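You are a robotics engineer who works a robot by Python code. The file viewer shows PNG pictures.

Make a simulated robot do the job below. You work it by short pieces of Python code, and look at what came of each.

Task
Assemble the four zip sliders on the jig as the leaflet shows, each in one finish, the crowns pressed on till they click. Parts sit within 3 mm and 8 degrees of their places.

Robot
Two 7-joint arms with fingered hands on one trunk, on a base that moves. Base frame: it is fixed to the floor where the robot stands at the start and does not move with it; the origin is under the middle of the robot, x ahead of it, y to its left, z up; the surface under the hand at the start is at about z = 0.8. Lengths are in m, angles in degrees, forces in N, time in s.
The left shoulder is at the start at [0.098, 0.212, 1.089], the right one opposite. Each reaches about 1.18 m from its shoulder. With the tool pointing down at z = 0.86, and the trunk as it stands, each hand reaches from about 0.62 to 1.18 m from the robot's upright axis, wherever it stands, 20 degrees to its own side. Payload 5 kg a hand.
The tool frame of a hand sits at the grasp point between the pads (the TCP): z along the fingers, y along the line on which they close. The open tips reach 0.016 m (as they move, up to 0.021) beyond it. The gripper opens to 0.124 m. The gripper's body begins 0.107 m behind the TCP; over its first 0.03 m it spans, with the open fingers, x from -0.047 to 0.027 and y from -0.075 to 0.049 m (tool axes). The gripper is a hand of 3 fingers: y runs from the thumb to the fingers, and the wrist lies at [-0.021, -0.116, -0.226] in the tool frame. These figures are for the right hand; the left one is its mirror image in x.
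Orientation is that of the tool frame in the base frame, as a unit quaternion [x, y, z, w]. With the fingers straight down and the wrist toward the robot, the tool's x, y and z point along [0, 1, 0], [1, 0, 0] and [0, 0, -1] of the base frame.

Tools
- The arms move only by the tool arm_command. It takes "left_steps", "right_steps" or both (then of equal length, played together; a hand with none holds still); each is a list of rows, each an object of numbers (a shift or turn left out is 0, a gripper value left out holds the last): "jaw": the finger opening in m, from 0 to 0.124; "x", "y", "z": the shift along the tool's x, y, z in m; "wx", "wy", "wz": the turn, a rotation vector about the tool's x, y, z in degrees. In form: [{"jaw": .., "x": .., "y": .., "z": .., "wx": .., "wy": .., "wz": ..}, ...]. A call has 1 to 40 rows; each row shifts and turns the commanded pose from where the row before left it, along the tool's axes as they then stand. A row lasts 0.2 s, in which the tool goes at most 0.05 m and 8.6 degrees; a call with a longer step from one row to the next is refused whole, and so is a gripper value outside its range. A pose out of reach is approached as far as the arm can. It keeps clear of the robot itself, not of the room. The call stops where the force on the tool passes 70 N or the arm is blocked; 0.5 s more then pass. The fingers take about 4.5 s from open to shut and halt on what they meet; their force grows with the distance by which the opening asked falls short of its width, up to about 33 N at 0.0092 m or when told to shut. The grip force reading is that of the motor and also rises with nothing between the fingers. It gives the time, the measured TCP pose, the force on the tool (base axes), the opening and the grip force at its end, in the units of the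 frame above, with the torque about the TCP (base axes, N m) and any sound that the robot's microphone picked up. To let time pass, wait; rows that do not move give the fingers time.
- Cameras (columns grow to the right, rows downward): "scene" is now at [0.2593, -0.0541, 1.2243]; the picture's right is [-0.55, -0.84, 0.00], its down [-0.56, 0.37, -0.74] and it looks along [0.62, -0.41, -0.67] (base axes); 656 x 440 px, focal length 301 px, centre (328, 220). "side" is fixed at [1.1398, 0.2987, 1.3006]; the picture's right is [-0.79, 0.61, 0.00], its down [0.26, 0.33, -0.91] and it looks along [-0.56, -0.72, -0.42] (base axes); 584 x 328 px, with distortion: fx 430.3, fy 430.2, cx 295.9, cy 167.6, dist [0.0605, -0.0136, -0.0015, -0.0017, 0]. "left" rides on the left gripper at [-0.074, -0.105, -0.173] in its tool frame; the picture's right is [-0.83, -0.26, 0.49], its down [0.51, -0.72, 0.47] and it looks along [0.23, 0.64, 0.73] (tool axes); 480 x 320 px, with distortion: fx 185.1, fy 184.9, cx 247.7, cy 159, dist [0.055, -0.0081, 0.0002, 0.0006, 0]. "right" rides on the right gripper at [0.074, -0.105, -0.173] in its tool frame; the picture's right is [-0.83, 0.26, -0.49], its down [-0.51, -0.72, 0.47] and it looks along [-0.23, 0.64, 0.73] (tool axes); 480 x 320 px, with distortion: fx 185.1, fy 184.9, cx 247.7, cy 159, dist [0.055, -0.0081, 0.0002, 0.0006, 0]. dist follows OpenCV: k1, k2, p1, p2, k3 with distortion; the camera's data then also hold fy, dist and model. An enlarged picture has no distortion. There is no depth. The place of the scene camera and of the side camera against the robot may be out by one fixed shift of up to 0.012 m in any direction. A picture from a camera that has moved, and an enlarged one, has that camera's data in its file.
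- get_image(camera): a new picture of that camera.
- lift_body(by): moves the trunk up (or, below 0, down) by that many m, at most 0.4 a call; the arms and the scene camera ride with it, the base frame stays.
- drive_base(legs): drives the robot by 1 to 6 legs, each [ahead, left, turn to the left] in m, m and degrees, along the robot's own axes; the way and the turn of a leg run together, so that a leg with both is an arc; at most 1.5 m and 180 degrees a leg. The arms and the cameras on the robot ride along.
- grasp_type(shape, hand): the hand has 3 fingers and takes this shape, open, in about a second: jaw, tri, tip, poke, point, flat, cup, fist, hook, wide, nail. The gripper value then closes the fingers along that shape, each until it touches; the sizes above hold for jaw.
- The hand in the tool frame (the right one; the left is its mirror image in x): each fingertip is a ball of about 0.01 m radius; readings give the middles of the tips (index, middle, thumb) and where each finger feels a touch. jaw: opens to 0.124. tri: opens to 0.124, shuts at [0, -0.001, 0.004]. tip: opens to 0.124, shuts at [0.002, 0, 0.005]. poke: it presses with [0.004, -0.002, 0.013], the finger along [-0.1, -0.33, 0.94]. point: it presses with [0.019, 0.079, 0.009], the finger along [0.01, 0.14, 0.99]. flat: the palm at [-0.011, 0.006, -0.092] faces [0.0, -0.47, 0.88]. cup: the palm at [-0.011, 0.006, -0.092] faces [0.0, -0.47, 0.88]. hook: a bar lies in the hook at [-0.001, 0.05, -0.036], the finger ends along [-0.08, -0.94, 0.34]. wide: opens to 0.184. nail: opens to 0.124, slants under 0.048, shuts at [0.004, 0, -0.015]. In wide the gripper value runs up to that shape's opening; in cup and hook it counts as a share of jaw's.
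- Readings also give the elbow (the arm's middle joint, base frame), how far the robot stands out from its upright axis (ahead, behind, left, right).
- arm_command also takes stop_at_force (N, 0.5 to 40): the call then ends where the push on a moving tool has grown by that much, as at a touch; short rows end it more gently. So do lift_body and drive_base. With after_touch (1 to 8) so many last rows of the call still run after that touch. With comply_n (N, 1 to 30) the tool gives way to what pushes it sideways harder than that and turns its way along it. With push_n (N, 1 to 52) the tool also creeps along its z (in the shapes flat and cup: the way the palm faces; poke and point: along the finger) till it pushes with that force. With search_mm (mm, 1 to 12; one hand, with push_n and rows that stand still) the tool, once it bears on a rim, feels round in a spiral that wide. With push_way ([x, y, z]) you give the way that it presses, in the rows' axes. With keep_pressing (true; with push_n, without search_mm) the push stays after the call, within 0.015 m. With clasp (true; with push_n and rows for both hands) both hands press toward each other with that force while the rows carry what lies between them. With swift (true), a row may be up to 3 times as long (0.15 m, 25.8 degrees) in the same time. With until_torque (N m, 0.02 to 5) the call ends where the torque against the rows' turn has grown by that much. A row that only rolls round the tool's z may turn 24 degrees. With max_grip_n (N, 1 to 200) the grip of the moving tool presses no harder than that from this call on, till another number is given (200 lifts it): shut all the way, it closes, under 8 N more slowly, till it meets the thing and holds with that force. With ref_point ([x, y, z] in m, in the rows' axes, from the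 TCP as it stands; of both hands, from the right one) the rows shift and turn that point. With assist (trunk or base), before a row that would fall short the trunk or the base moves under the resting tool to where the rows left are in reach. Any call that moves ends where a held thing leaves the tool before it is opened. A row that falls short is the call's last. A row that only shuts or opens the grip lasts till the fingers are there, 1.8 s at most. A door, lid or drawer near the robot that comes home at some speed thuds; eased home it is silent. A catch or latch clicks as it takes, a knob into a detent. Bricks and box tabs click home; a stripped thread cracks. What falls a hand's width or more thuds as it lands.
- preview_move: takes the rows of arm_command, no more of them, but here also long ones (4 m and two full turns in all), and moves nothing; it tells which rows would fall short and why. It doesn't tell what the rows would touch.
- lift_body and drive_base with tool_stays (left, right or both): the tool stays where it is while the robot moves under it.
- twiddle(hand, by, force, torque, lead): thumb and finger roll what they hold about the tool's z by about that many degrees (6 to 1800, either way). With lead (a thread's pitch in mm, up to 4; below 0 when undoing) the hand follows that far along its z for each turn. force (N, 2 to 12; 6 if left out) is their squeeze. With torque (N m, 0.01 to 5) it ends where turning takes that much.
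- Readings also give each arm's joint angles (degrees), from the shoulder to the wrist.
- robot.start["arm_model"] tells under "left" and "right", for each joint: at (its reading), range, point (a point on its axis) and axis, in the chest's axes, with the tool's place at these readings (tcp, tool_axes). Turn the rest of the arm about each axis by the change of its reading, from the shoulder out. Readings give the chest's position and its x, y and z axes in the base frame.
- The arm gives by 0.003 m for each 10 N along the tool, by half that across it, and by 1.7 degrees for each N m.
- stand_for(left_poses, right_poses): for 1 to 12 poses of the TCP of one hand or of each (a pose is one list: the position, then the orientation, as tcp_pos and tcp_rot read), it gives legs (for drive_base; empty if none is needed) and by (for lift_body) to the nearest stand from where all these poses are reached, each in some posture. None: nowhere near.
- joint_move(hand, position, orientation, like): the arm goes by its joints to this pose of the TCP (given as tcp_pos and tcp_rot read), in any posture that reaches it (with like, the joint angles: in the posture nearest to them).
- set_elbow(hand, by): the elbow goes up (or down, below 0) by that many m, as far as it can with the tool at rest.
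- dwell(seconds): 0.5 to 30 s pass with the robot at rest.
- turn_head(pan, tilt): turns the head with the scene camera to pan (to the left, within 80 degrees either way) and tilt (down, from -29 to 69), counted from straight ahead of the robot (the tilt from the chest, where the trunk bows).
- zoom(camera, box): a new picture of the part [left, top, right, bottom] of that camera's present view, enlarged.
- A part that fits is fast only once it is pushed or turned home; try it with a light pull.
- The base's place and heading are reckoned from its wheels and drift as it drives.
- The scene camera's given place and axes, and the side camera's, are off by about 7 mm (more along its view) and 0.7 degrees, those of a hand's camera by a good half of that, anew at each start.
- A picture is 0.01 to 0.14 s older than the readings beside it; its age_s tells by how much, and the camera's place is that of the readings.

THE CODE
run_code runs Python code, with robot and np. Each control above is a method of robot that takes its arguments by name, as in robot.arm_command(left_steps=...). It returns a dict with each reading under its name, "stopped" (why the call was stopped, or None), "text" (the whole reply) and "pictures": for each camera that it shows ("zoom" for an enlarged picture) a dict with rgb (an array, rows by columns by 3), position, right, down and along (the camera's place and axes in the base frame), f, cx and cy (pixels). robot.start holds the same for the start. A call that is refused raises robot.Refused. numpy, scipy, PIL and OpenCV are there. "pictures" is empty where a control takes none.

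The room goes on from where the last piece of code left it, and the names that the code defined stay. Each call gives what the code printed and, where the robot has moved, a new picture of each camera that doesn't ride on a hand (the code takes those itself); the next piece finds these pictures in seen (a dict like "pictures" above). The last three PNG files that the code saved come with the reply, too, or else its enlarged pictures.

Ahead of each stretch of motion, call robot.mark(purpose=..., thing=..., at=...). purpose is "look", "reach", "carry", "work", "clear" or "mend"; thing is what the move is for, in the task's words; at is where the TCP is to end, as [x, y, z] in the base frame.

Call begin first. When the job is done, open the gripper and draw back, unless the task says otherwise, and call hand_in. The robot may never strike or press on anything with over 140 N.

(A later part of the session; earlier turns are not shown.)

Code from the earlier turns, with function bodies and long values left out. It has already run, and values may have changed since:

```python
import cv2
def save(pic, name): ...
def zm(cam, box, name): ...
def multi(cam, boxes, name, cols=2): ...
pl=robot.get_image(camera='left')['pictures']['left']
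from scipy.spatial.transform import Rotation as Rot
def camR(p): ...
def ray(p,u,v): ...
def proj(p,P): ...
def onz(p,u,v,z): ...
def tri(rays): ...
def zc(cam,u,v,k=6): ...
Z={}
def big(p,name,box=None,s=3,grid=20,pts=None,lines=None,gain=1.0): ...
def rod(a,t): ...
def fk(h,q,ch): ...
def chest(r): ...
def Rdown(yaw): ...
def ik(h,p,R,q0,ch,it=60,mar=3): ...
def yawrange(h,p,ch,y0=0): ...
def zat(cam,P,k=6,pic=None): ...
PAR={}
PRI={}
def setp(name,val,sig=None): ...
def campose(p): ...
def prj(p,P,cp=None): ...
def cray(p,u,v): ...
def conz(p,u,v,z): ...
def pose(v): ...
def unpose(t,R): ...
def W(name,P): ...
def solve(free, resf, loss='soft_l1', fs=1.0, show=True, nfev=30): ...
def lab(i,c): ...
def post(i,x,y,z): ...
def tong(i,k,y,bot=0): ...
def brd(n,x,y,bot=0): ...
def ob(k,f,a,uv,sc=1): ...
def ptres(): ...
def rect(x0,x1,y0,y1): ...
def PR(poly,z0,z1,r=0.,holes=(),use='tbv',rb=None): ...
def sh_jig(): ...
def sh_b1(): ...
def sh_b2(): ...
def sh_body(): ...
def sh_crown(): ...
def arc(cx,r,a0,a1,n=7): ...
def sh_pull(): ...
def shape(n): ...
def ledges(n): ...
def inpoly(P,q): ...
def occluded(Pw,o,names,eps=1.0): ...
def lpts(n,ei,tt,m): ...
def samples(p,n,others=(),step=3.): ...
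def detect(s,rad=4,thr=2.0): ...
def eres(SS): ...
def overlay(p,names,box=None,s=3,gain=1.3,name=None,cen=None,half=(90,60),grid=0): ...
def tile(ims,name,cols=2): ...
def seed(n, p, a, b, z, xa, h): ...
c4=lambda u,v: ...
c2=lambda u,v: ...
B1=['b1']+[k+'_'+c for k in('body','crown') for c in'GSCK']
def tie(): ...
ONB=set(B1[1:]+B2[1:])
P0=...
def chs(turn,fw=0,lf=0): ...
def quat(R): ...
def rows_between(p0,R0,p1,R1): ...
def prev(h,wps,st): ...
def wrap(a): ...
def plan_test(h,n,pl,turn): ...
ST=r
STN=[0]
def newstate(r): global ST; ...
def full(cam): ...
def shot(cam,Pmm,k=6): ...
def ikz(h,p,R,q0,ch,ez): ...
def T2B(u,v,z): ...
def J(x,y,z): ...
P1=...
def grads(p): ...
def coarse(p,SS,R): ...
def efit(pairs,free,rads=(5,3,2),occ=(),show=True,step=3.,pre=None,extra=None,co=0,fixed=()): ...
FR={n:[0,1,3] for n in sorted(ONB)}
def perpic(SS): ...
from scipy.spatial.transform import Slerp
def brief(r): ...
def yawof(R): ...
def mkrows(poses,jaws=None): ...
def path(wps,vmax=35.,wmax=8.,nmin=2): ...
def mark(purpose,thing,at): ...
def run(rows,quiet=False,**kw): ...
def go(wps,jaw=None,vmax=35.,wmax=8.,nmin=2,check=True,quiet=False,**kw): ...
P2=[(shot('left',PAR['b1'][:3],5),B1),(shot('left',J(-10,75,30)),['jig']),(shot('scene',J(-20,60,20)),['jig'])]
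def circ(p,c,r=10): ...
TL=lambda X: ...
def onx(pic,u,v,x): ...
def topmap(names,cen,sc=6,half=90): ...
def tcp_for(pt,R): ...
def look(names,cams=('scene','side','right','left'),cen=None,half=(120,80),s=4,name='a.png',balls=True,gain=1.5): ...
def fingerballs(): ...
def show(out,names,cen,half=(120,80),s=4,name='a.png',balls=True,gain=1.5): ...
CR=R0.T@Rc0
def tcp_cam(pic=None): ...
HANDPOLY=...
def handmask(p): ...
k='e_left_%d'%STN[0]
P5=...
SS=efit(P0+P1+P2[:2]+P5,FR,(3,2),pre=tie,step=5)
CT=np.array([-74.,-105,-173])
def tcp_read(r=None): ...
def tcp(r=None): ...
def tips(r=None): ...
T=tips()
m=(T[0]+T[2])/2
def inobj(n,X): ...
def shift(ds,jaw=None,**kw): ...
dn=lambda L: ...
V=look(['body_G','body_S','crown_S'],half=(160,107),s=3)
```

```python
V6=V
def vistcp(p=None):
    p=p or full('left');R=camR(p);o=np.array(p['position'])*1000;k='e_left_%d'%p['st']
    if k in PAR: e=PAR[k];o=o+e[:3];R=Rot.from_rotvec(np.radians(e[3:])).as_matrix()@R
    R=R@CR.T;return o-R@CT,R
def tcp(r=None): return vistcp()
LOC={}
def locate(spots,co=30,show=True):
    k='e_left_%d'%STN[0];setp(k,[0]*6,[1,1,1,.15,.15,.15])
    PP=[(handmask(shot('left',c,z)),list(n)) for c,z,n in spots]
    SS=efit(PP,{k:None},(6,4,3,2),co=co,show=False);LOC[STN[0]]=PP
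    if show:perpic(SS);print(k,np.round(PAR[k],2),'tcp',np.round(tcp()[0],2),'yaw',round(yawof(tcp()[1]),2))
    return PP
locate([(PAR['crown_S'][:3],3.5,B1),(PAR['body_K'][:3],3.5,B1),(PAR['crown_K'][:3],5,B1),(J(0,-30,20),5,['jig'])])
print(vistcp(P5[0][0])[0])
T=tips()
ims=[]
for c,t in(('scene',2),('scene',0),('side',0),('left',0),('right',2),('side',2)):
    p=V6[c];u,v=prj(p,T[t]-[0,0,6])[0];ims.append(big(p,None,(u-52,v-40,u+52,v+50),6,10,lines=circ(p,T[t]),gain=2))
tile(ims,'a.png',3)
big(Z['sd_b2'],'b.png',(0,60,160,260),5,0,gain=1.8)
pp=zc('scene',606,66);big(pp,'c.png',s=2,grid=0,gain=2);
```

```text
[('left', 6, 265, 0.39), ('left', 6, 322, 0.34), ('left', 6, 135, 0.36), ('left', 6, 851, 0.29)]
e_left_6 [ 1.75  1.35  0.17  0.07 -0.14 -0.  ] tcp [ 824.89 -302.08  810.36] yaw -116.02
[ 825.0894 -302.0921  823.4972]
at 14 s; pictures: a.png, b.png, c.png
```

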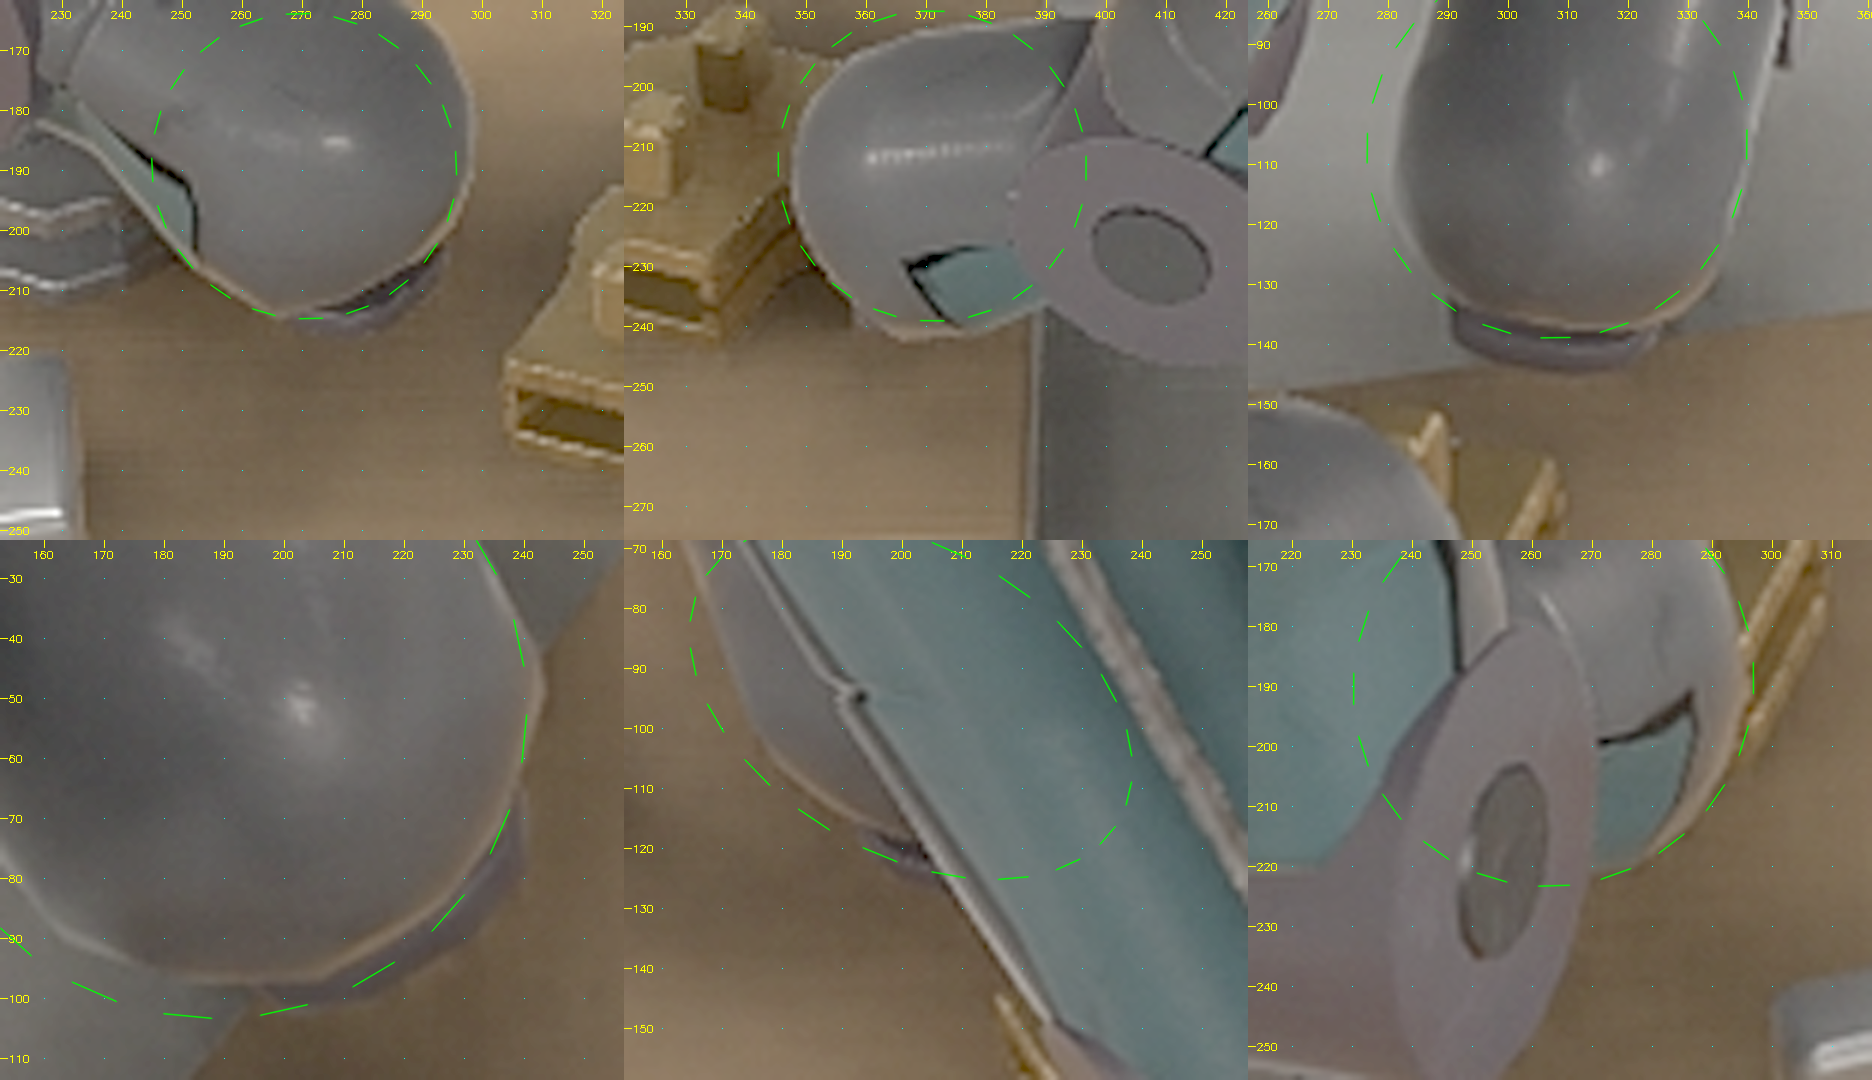

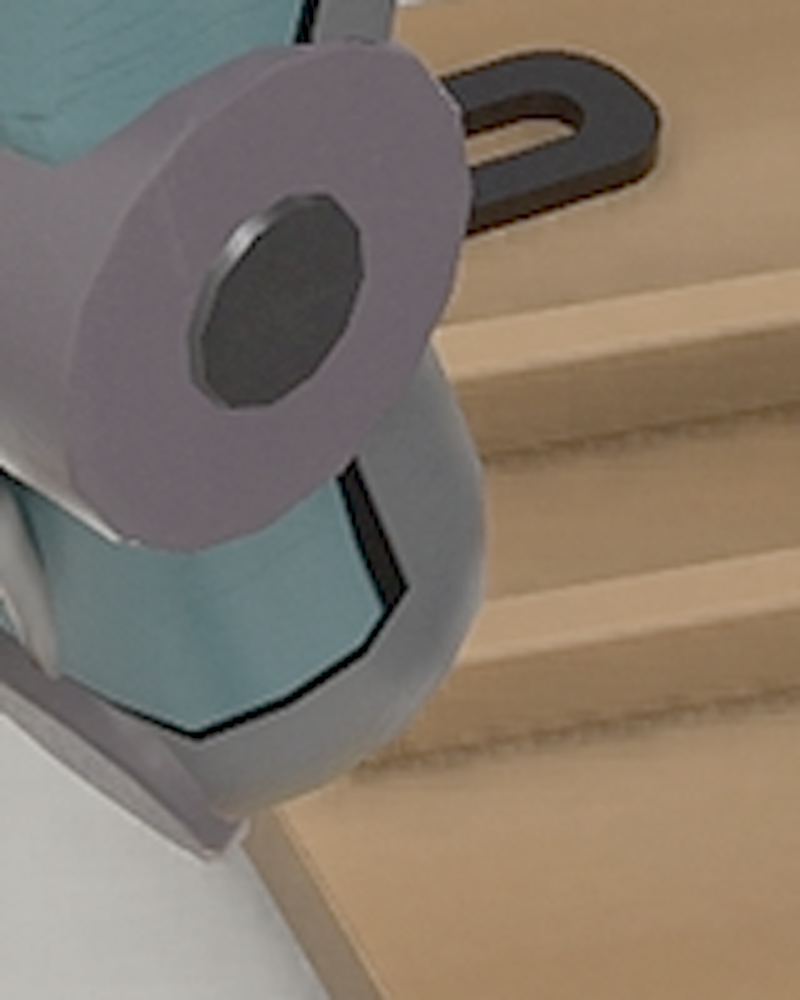

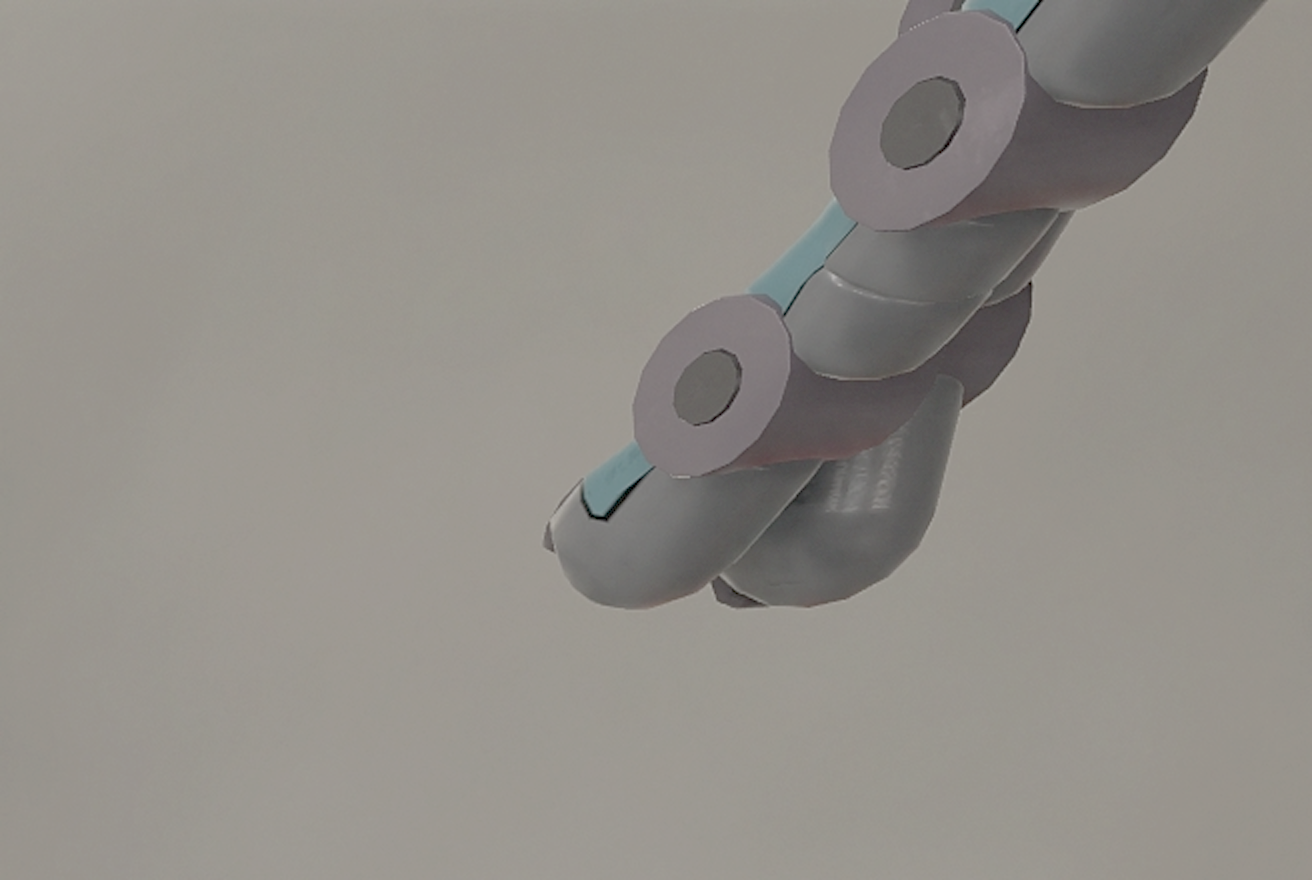

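```python
p,R=tcp();TL=lambda X:(X-p)@R
for nm,o in [('idx nail -x corner',dict(side=(322,142),left=(240,77),scene=(364,242))),('idx nail -x corner',dict(side=(322,142),left=(240,77))),('idx nail +x corner',dict(side=(291,139),left=(196,99))),('idx nail mid',dict(side=(309,144),left=(222,95))),('thumb nail',dict(scene=(277,217),right=(198,124))),('thumb knuckle',dict(scene=(168+104/3,113+157/3),side=(255,219)))]:
    X,e=tri([cray(V6[c],*uv) for c,uv in o.items()]);print(nm,np.round(TL(X),1),np.round(inobj('body_G',X),1),np.round(e,2))
for q in shape('body_S')[3:]:print(np.round(TL(W('body_S',np.c_[q['poly'],[13.6]*4])),1).tolist())
print(np.round(TL(W('crown_S',np.c_[shape('crown_S')[0]['poly'],[8.4]*4])),1).tolist())
```

```text
idx nail -x corner [-7.7 20.1 -3.8] [-0.  19.4  4.5] [0.58 0.66 0.32]
idx nail -x corner [-8.8 17.6 -6. ] [ 1.1 16.9  6.8] [0.34 0.34]
idx nail +x corner [ 2.4 19.8 -4.3] [-10.1  19.1   5. ] [0.39 0.39]
idx nail mid [-4.5 16.1 -6. ] [-3.2 15.4  6.7] [0.83 0.83]
thumb nail [ -8.1 -17.8  -6.4] [  0.3 -18.5   7.2] [0.13 0.13]
thumb knuckle [-10.2 -47.9 -24.4] [  2.3 -48.5  25.3] [0.02 0.02]
[[9.9, -41.0, -12.7], [13.7, -38.1, -12.7], [16.0, -41.1, -12.7], [12.2, -44.0, -12.6]]
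[[1.3, -47.7, -12.6], [5.0, -44.8, -12.6], [7.3, -47.8, -12.6], [3.6, -50.7, -12.6]]
[[-34.7, -23.0, -7.5], [-17.8, -33.2, -7.5], [-21.3, -39.1, -7.4], [-38.2, -28.9, -7.5]]
at 14 s; pictures: none, as the robot has not moved
```

```python
Rg=Rdown(PAR['body_G'][3]+90);g=W('body_G',[-4.5,0,0]);p,R=tcp()
GP=np.array([-2.,0.4,15.])
mark('mend','gold slider body',tcp_for(g+[0,0,16],Rg))
go([(p+[0,0,20],Rg),(p+T2B(0,14,46),Rg)],vmax=20,quiet=True)
r=robot.grasp_type(shape='tip',hand='left');newstate(r);brief(r)
go([(tcp_for(g+[0,0,18],Rg),Rg)],jaw=0.024,nmin=18)
_=locate([(PAR['crown_S'][:3],3.5,B1),(PAR['body_K'][:3],3.5,B1),(PAR['crown_K'][:3],5,B1)])
V=look(['body_G','body_S','crown_S'],half=(160,107),s=3);print(inobj('body_G',tips()))
```

```text
rows 4 err mm [-2.35 -0.86 -0.85] deg [ 0.06  0.06 -0.13]
t: 15.8
left_tcp_pos: [0.8303, -0.2874, 0.854]
left_tcp_rot: [0.908, -0.42, -0.001, 0.0]
left_ft_force: [0.2, -0.9, 0.1]
left_torque: [-0.03, 0.03, 0.0]
left_finger_gap: 0.1117
left_grip_force: 0.1
left_fingertips: [[0.0, 0.071, 0.0034], [0.0138, -0.0045, -0.057], [-0.0008, -0.0702, 0.0036]]
left_joint angles: [118.3, 15.9, -72.4, 50.3, 111.4, -94.0, -83.6]
left_elbow: [0.6343, 0.0965, 1.0369]
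chest position: [0.0773, -0.028, 1.1001]
stopped: None
t: 21.8
left_tcp_pos: [0.8269, -0.2977, 0.8415]
left_tcp_rot: [0.908, -0.42, -0.001, 0.0]
left_ft_force: [0.3, -0.3, 0.0]
left_torque: [0.03, 0.02, 0.03]
left_finger_gap: 0.0259
left_grip_force: 0.1
left_fingertips: [[-0.002, 0.0213, 0.0049], [0.0138, -0.0045, -0.057], [-0.0003, -0.0234, 0.003]]
left_joint angles: [117.5, 14.8, -72.4, 49.8, 110.7, -93.1, -83.7]
left_elbow: [0.6359, 0.0889, 1.0283]
left joints allow a turn about the tool's z of: [40.0, -260.0]
chest position: [0.0773, -0.028, 1.1001]
stopped: None
rows 18 err mm [0.65 1.21 0.86] deg [ 0.06  0.06 -0.1 ]
[('left', 9, 343, 0.44), ('left', 9, 371, 0.4), ('left', 9, 162, 0.61)]
e_left_9 [ 1.19  0.9  -0.73  0.1  -0.18 -0.09] tcp [ 826.06 -298.88  842.36] yaw -116.1
[[ -3.9758  17.6093  27.838 ]
 [-19.9024  -7.9258  89.8154]
 [ -5.8296 -27.078   29.889 ]]
at 22 s; pictures: scene, side, a.png
```

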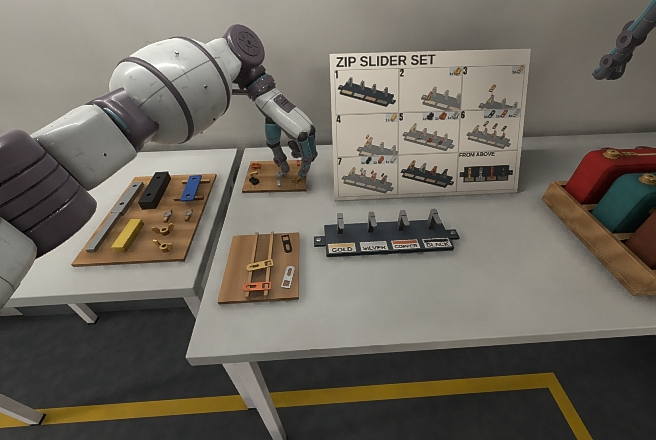

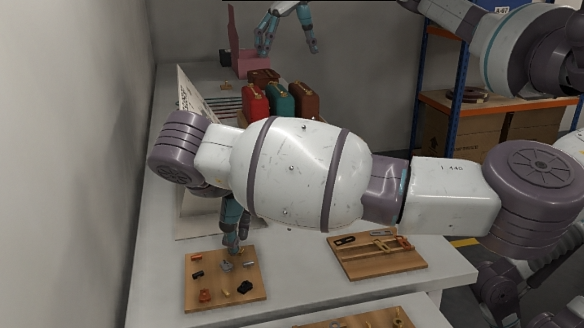

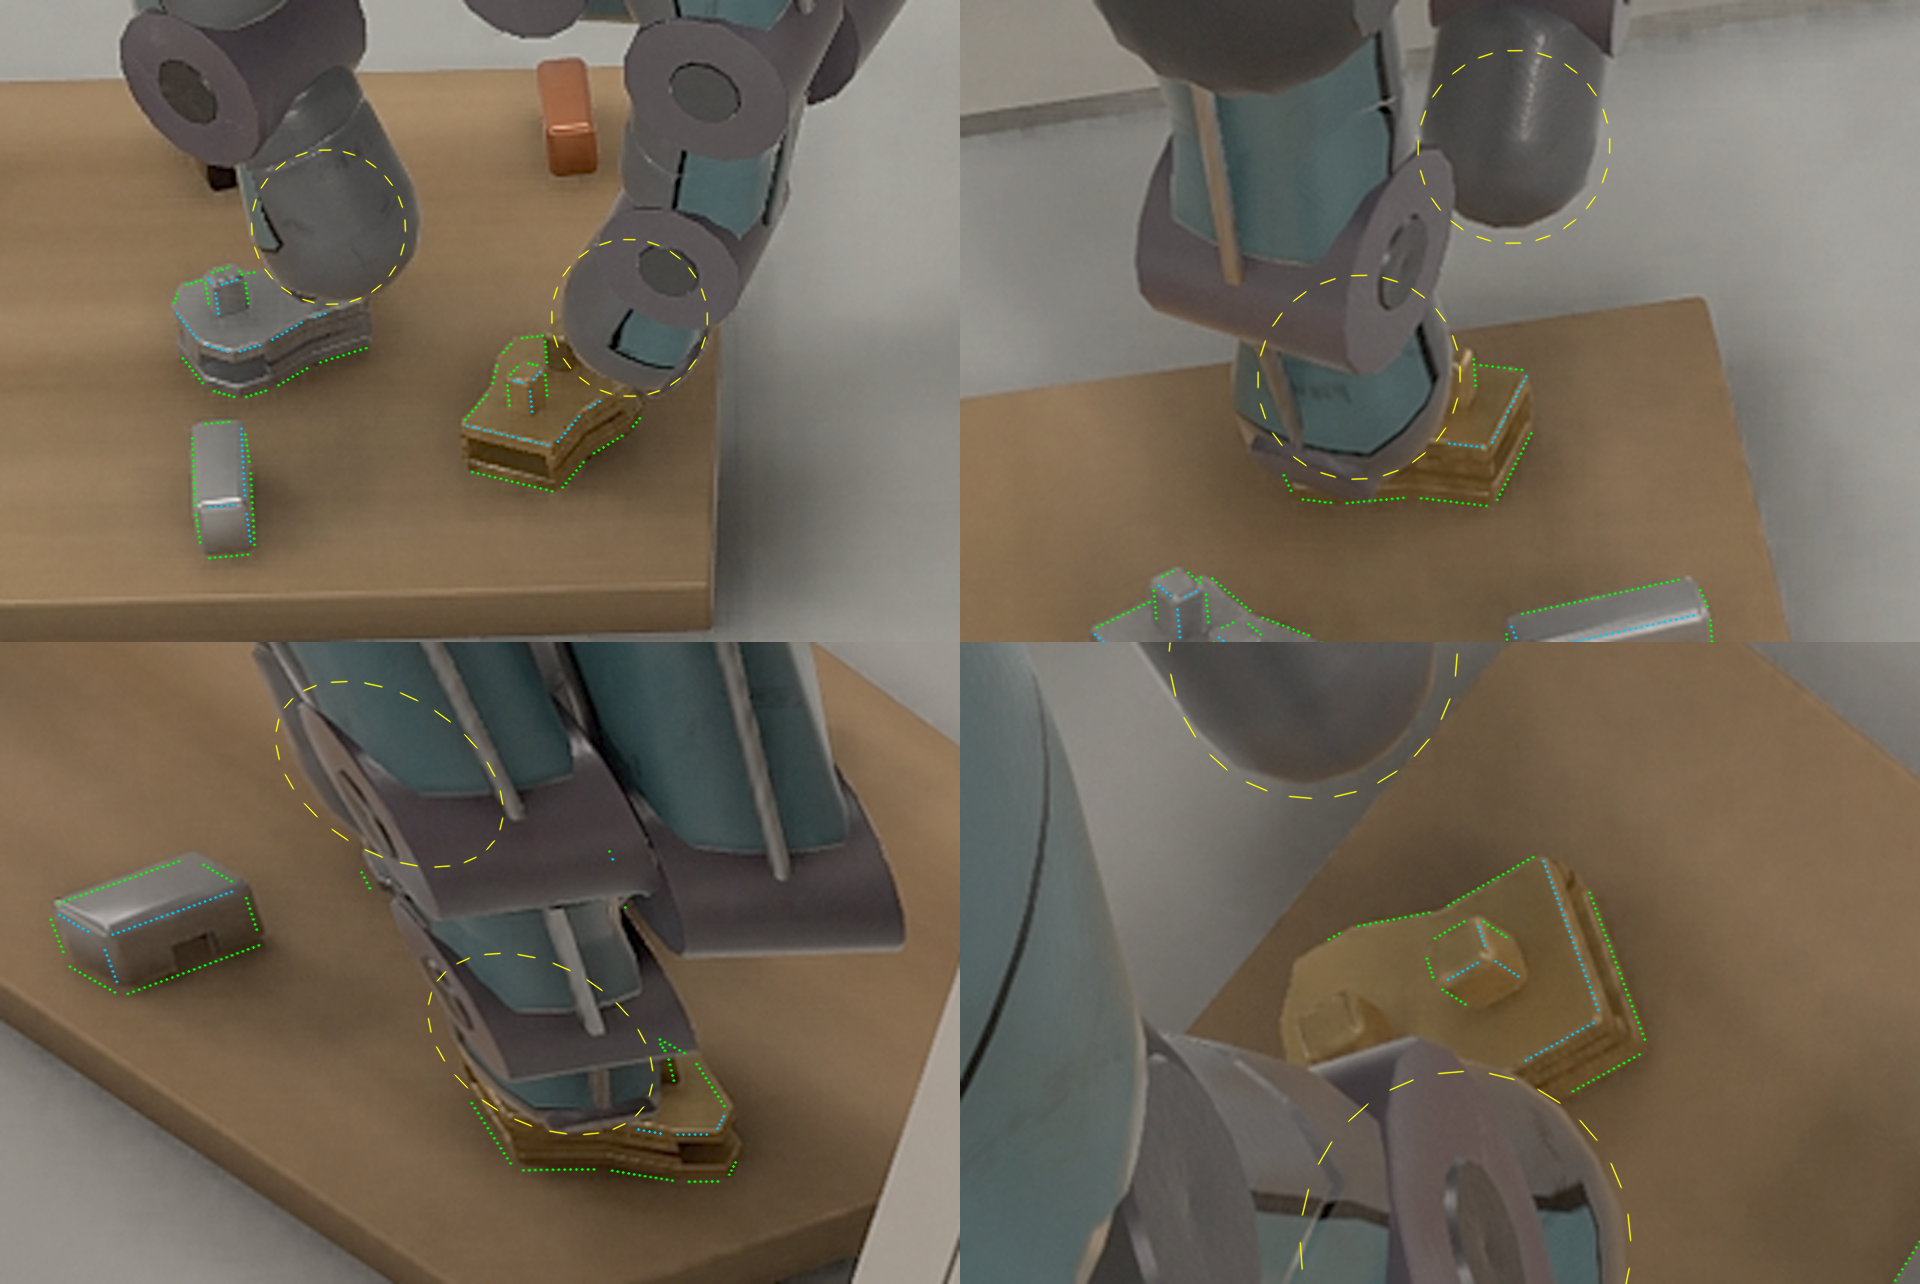

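```python
EST=[vistcp()]
def tcp(r=None): return EST[0][0].copy(),EST[0][1].copy()
def run(rows,quiet=False,**kw):
    p,R=tcp()
    for i in range(0,len(rows),40):
        r=robot.arm_command(left_steps=rows[i:i+40],**kw);newstate(r)
        if r['stopped']:break
    if r['stopped'] or 'push_n' in kw or 'comply_n' in kw: EST[0]=tcp_cam()
    else:
        for w in rows:
            p=p+R@np.array([w.get(k,0) for k in'xyz'])*1000;R=R@Rot.from_rotvec([w.get(k,0) for k in('wx','wy','wz')],degrees=True).as_matrix()
        EST[0]=(p,R)
    if not quiet or r['stopped']:brief(r)
    return r
def go(wps,jaw=None,vmax=35.,wmax=8.,nmin=2,check=True,quiet=False,**kw):
    ps=path(wps,vmax,wmax,nmin);rows=mkrows(ps,[jaw]*len(ps))
    if check and len(rows)<=40:
        t=robot.preview_move(left_steps=rows)['text']
        if 'every row' not in t: raise Exception(t)
    r=run(rows,quiet,**kw);p,R=tcp_cam();print('rows',len(rows),'read err mm',np.round(p-wps[-1][0],2),'deg',np.round(Rot.from_matrix(R@wps[-1][1].T).as_rotvec(degrees=True),2));return r
def locate(spots,co=30,show=True):
    k='e_left_%d'%STN[0];setp(k,[0]*6,[1,1,1,.15,.15,.15])
    PP=[(handmask(shot('left',c,z)),list(n)) for c,z,n in spots]
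    SS=efit(PP,{k:None},(6,4,3,2),co=co,show=False);LOC[STN[0]]=PP;old=tcp();EST[0]=vistcp()
    if show:perpic(SS);print(k,np.round(PAR[k],2),'tcp',np.round(tcp()[0],2),'yaw',round(yawof(tcp()[1]),2),'vs reckoned',np.round(tcp()[0]-old[0],2),np.round(Rot.from_matrix(tcp()[1]@old[1].T).as_rotvec(degrees=True),2))
    return PP
def tips(r=None):
    p,R=tcp();T=np.array(ST['left_fingertips'])*1000;g=ST['left_finger_gap']*500
    if ST['left_shape']=='nail' and g<22: T[0]=[-3.6,g+9.4,-15.2];T[2]=[-2.6,-g-10.4,-16]
    if ST['left_shape']=='tip' and g<22: T[0]=[-1.4,g+9.3,4.4];T[2]=[.5,-g-10.3,3.2]
    return p+T@R.T
GP=np.array([-.4,0.4,13.8])
def descend(target,R1,slow=2.,over=2.,force=2.,jaw=None,side_done=8.):
    # straight down to target, sideways correction finished early, slow at the end
    p,R=tcp();h=p[2]-target[2];zs=[];z=h
    while z>slow+1e-6: z=max(slow,z-min(4.5,max(1.5,(z-slow)/2+.8)));zs.append(z)
    zs+=list(np.arange(slow-.7,-over-.01,-.7));sl=Slerp([0,1],Rot.from_matrix([R,R1]));ps=[]
    for z in zs:
        a=min(1,(h-z)/max(h-side_done,1));ps.append((np.r_[p[:2]+(target[:2]-p[:2])*a,target[2]+z],sl(a).as_matrix()))
    r=run(mkrows(ps,[jaw]*len(ps)),stop_at_force=force)
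    if r['stopped']: EST[0]=(np.r_[target[:2],tcp_cam()[0][2]],R1)
    return r
g=W('body_G',[-7,0,0]);tg=tcp_for(g,Rg);mark('reach','gold slider body',tg)
descend(tg,Rg)
SP1=[(PAR['crown_S'][:3],3.5,B1),(PAR['body_K'][:3],3.5,B1),(PAR['crown_K'][:3],5,B1),(J(0,-30,20),5,['jig'])]
_=locate(SP1);V=look(['body_G','body_S','crown_S'],half=(160,107),s=3);print(inobj('body_G',tips()),tcp()[0][2]-PAR['b1'][2])
```

```text
t: 24.1
left_tcp_pos: [0.8253, -0.3008, 0.8254]
left_tcp_rot: [0.909, -0.416, -0.002, 0.004]
left_ft_force: [-0.3, 0.8, 1.0]
left_torque: [-0.01, 0.01, -0.05]
left_finger_gap: 0.023
left_grip_force: 0.1
left_fingertips: [[-0.0018, 0.0211, 0.0051], [0.0138, -0.0045, -0.057], [-0.0003, -0.0234, 0.003]]
left_touch: [[-0.0047, 0.0235, 0.0159], -, -]
left_joint angles: [116.9, 15.0, -73.7, 49.8, 111.7, -91.4, -84.2]
left_elbow: [0.6341, 0.0904, 1.022]
left joints allow a turn about the tool's z of: [40.0, -260.0]
chest position: [0.0785, -0.0271, 1.1005]
stopped in row 9 (left hand): the force on the tool changed by as much as was asked; the commanded pose now lies on the row's line, as far along as the tool got
stopped: stopped in row 9 (left hand): the force on the tool changed by as much as was asked; the commanded pose now lies on the row's line, as far along as the tool got
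[('left', 10, 334, 0.5), ('left', 10, 350, 0.39), ('left', 10, 139, 0.38), ('left', 10, 604, 0.26)]
e_left_10 [ 1.22  1.36  0.28  0.11 -0.01  0.07] tcp [ 824.98 -301.68  825.9 ] yaw -115.53 vs reckoned [0.53 0.35 0.03] [-0.36  0.26  0.38]
[[ -6.2245  19.8128  12.1016]
 [-21.1439  -6.0423  73.339 ]
 [ -7.8425 -22.8065  12.9879]] 16.34920423248991
at 24 s; pictures: scene, side, a.png
```

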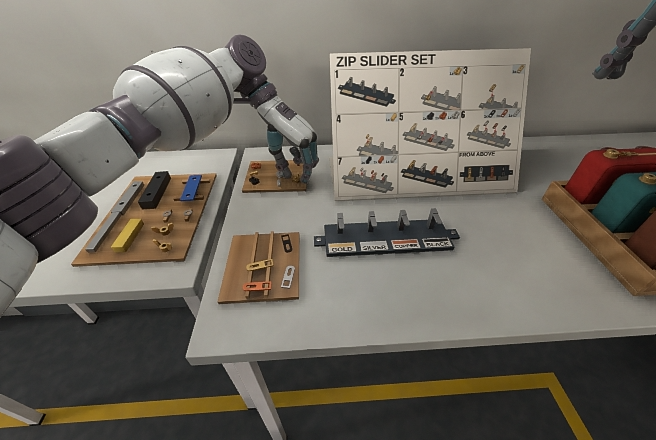

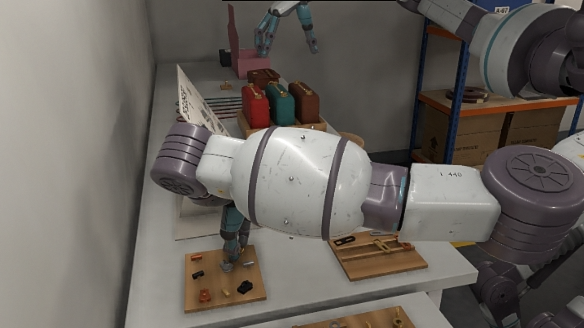

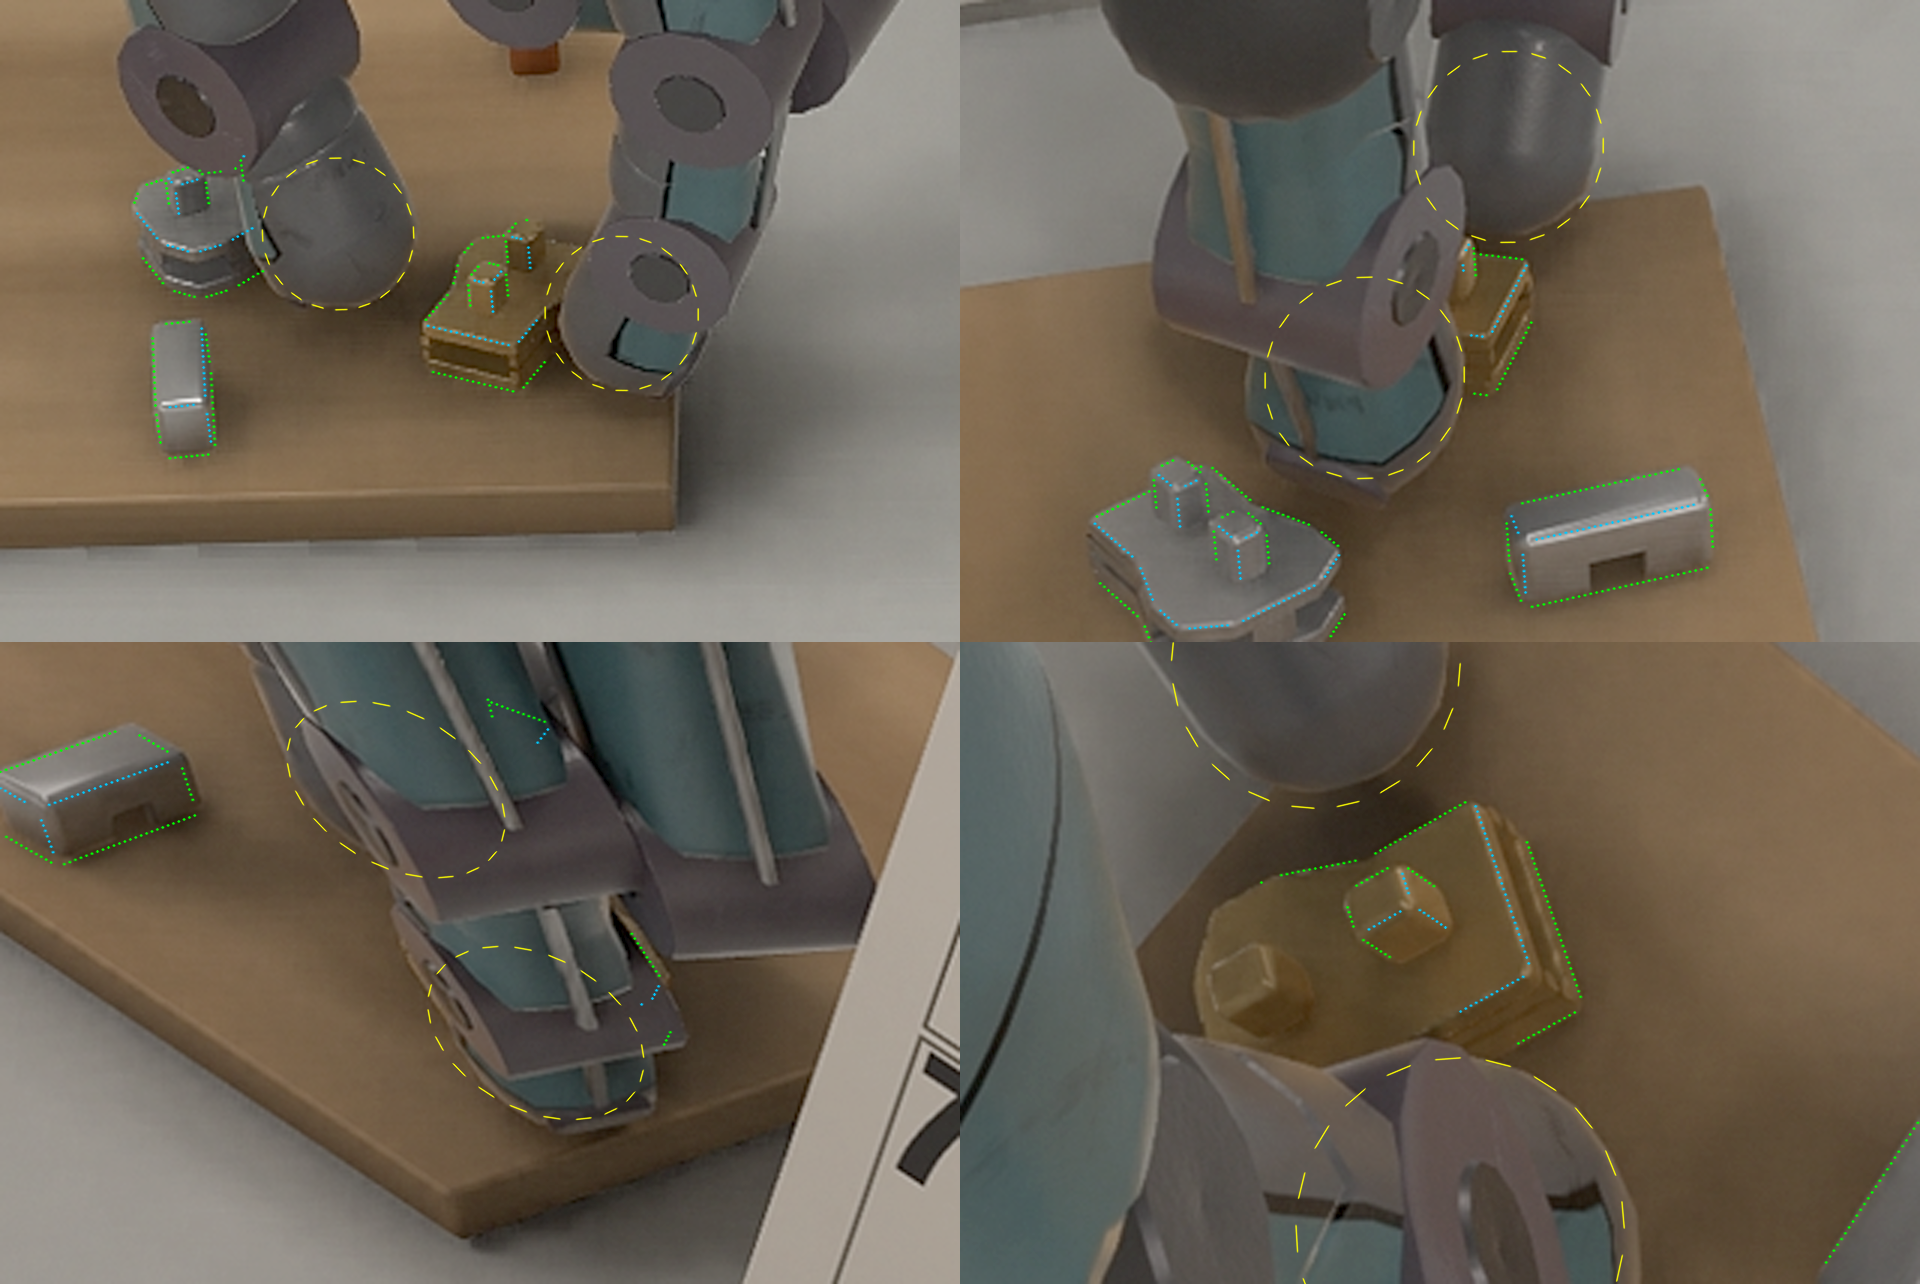

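```python
r=run([dict(jaw=0.0,y=0.0006)],max_grip_n=10)
_=locate(SP1);V=look(['body_G'],half=(160,107),s=3,balls=False)
```

```text
t: 25.4
left_tcp_pos: [0.8237, -0.3008, 0.8258]
left_tcp_rot: [0.909, -0.416, -0.002, 0.004]
left_ft_force: [-0.9, 1.4, 5.9]
left_torque: [0.01, -0.03, 0.01]
left_finger_gap: 0.0073
left_grip_force: 5.2
left_fingertips: [[-0.0034, 0.0111, 0.0055], [0.0132, -0.0048, -0.0611], [-0.0002, -0.0173, 0.0042]]
left_touch: [[-0.002, 0.0064, 0.0096], -, [0.0012, -0.0101, 0.0102]]
left_joint angles: [116.9, 14.9, -73.7, 49.9, 111.6, -91.3, -84.1]
left_elbow: [0.6355, 0.088, 1.0224]
left joints allow a turn about the tool's z of: [40.0, -260.0]
chest position: [0.0783, -0.0271, 1.1005]
stopped: None
[('left', 11, 296, 0.61), ('left', 11, 334, 0.39), ('left', 11, 143, 0.43), ('left', 11, 647, 0.3)]
e_left_11 [ 1.21  0.97  0.11  0.12 -0.17 -0.01] tcp [ 824.15 -302.93  826.17] yaw -115.51 vs reckoned [-0.37 -0.86  0.26] [ 0.02 -0.05  0.02]
at 25 s; pictures: scene, side, a.png
```

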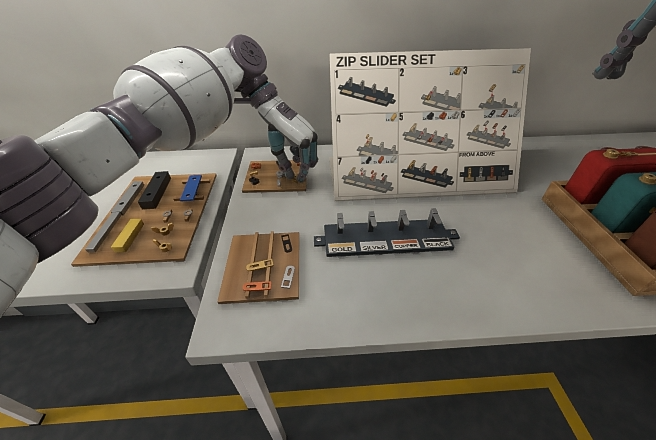

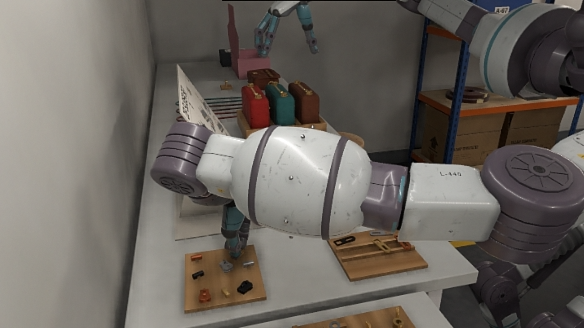

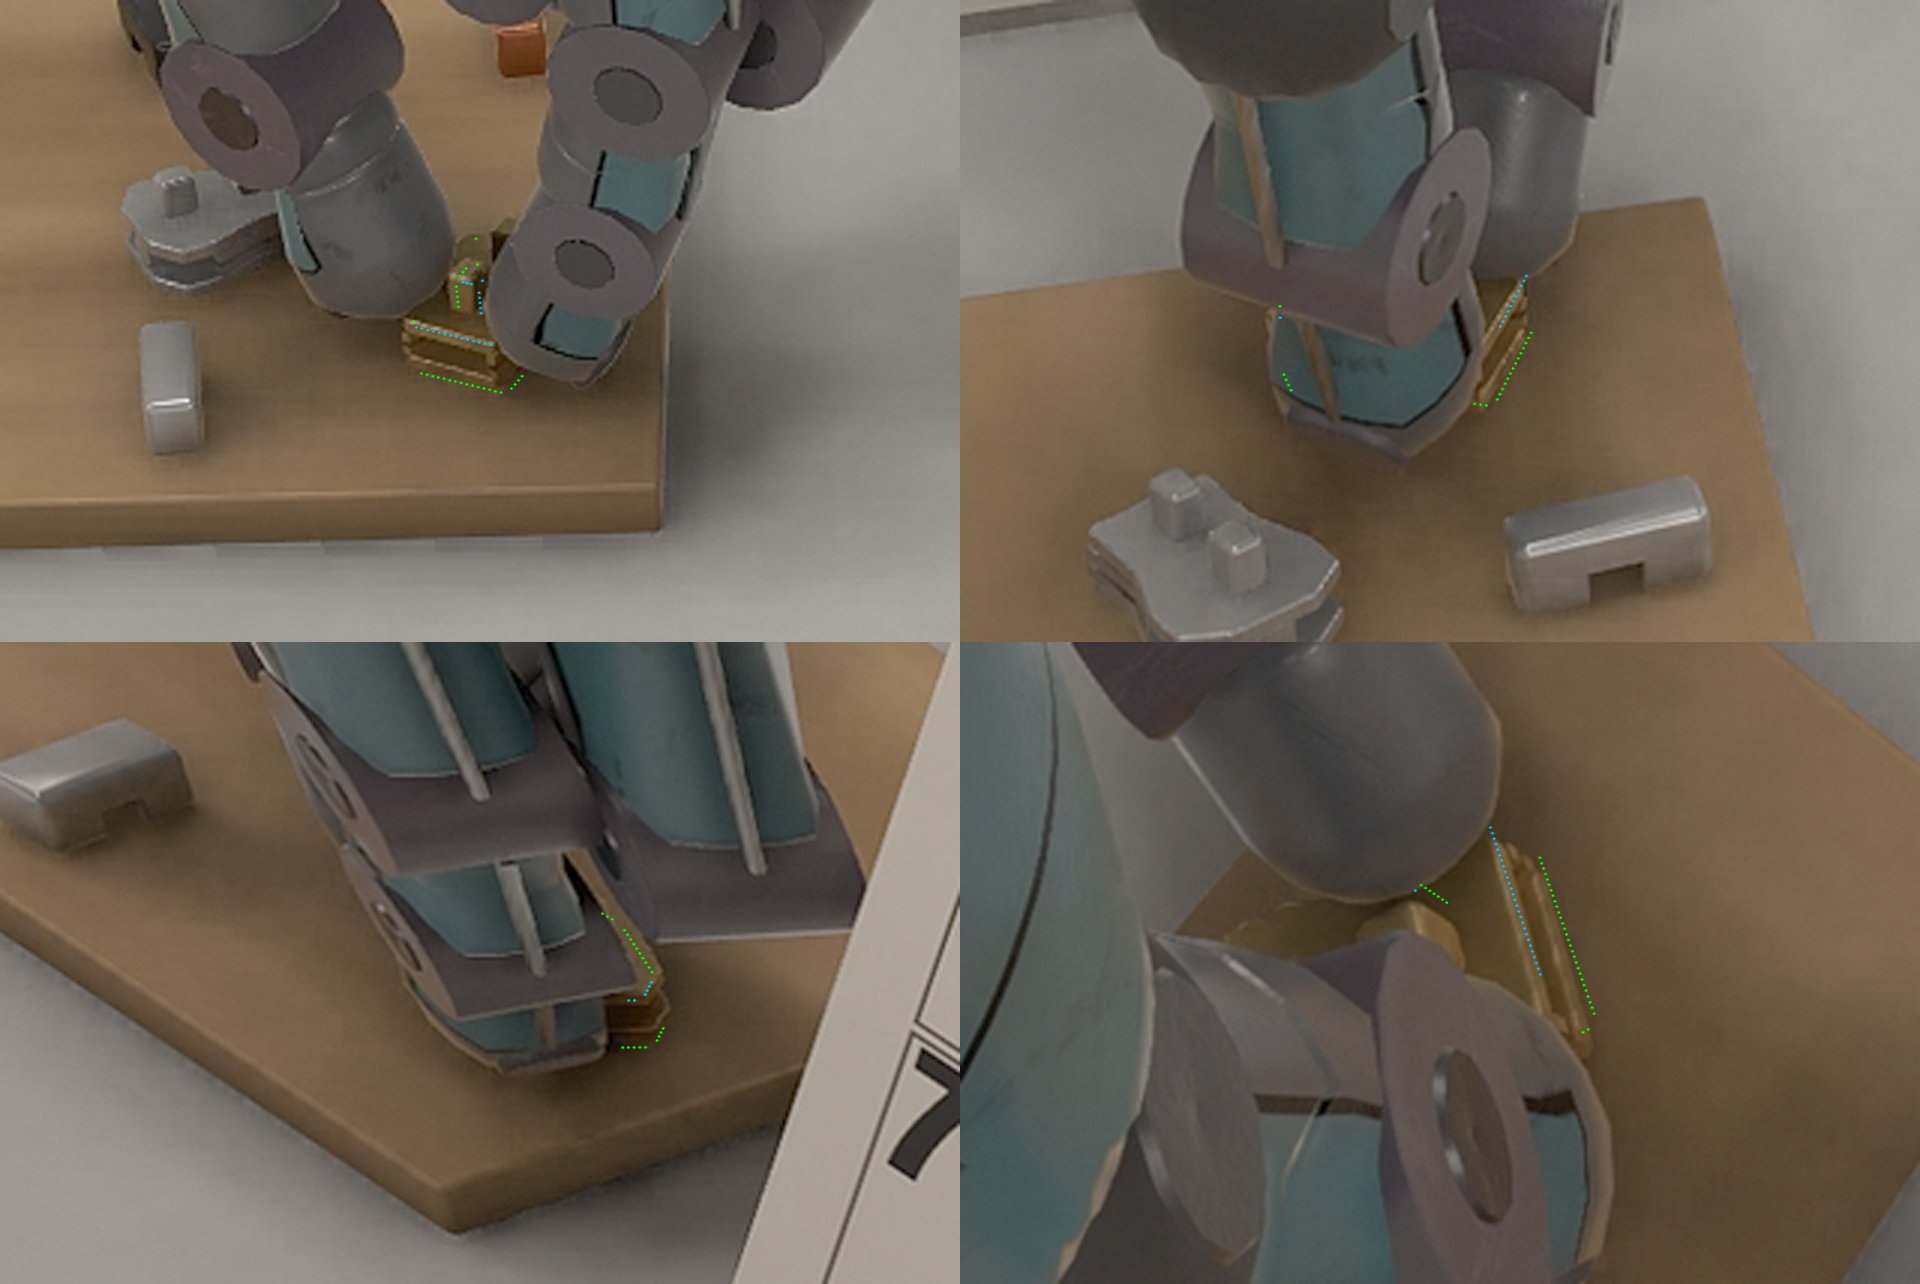

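```python
mark('carry','gold slider body',J(-14,90,51))
p0,R0=tcp()
r=shift([[0,0,2],[0,0,4],[0,0,4]])
_=locate([(c,z,[m for m in n if m!='body_G']) for c,z,n in SP1]);HOME=dict((n,PAR[n].copy()) for n in ONB);ONB.discard('body_G');PAR['body_G'][2]+=10
V=look(['body_G'],half=(160,107),s=3,balls=False)
```

```text
t: 26.7
left_tcp_pos: [0.8255, -0.3025, 0.8344]
left_tcp_rot: [0.909, -0.416, -0.002, 0.004]
left_ft_force: [0.5, -0.5, 0.2]
left_torque: [-0.04, 0.01, -0.03]
left_finger_gap: 0.0
left_grip_force: 0.0
left_fingertips: [[-0.0033, 0.0088, 0.0062], [0.0125, -0.0047, -0.0588], [-0.0003, -0.0113, 0.003]]
left_joint angles: [117.4, 14.7, -73.3, 49.5, 111.6, -91.9, -83.8]
left_elbow: [0.6328, 0.0893, 1.0298]
left joints allow a turn about the tool's z of: [40.0, -260.0]
chest position: [0.0788, -0.0272, 1.1005]
stopped in row 3 (left hand): the held thing left the tool; the commanded pose is now the measured one
stopped: stopped in row 3 (left hand): the held thing left the tool; the commanded pose is now the measured one
[('left', 12, 271, 0.41), ('left', 12, 345, 0.4), ('left', 12, 150, 0.48), ('left', 12, 84, 0.43)]
e_left_12 [ 0.21  1.95  0.8   0.06 -0.24  0.06] tcp [ 825.58 -303.34  834.68] yaw -115.53 vs reckoned [1.08 2.1  0.54] [ 0.06 -0.24  0.06]
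at 27 s; pictures: scene, side, a.png
```

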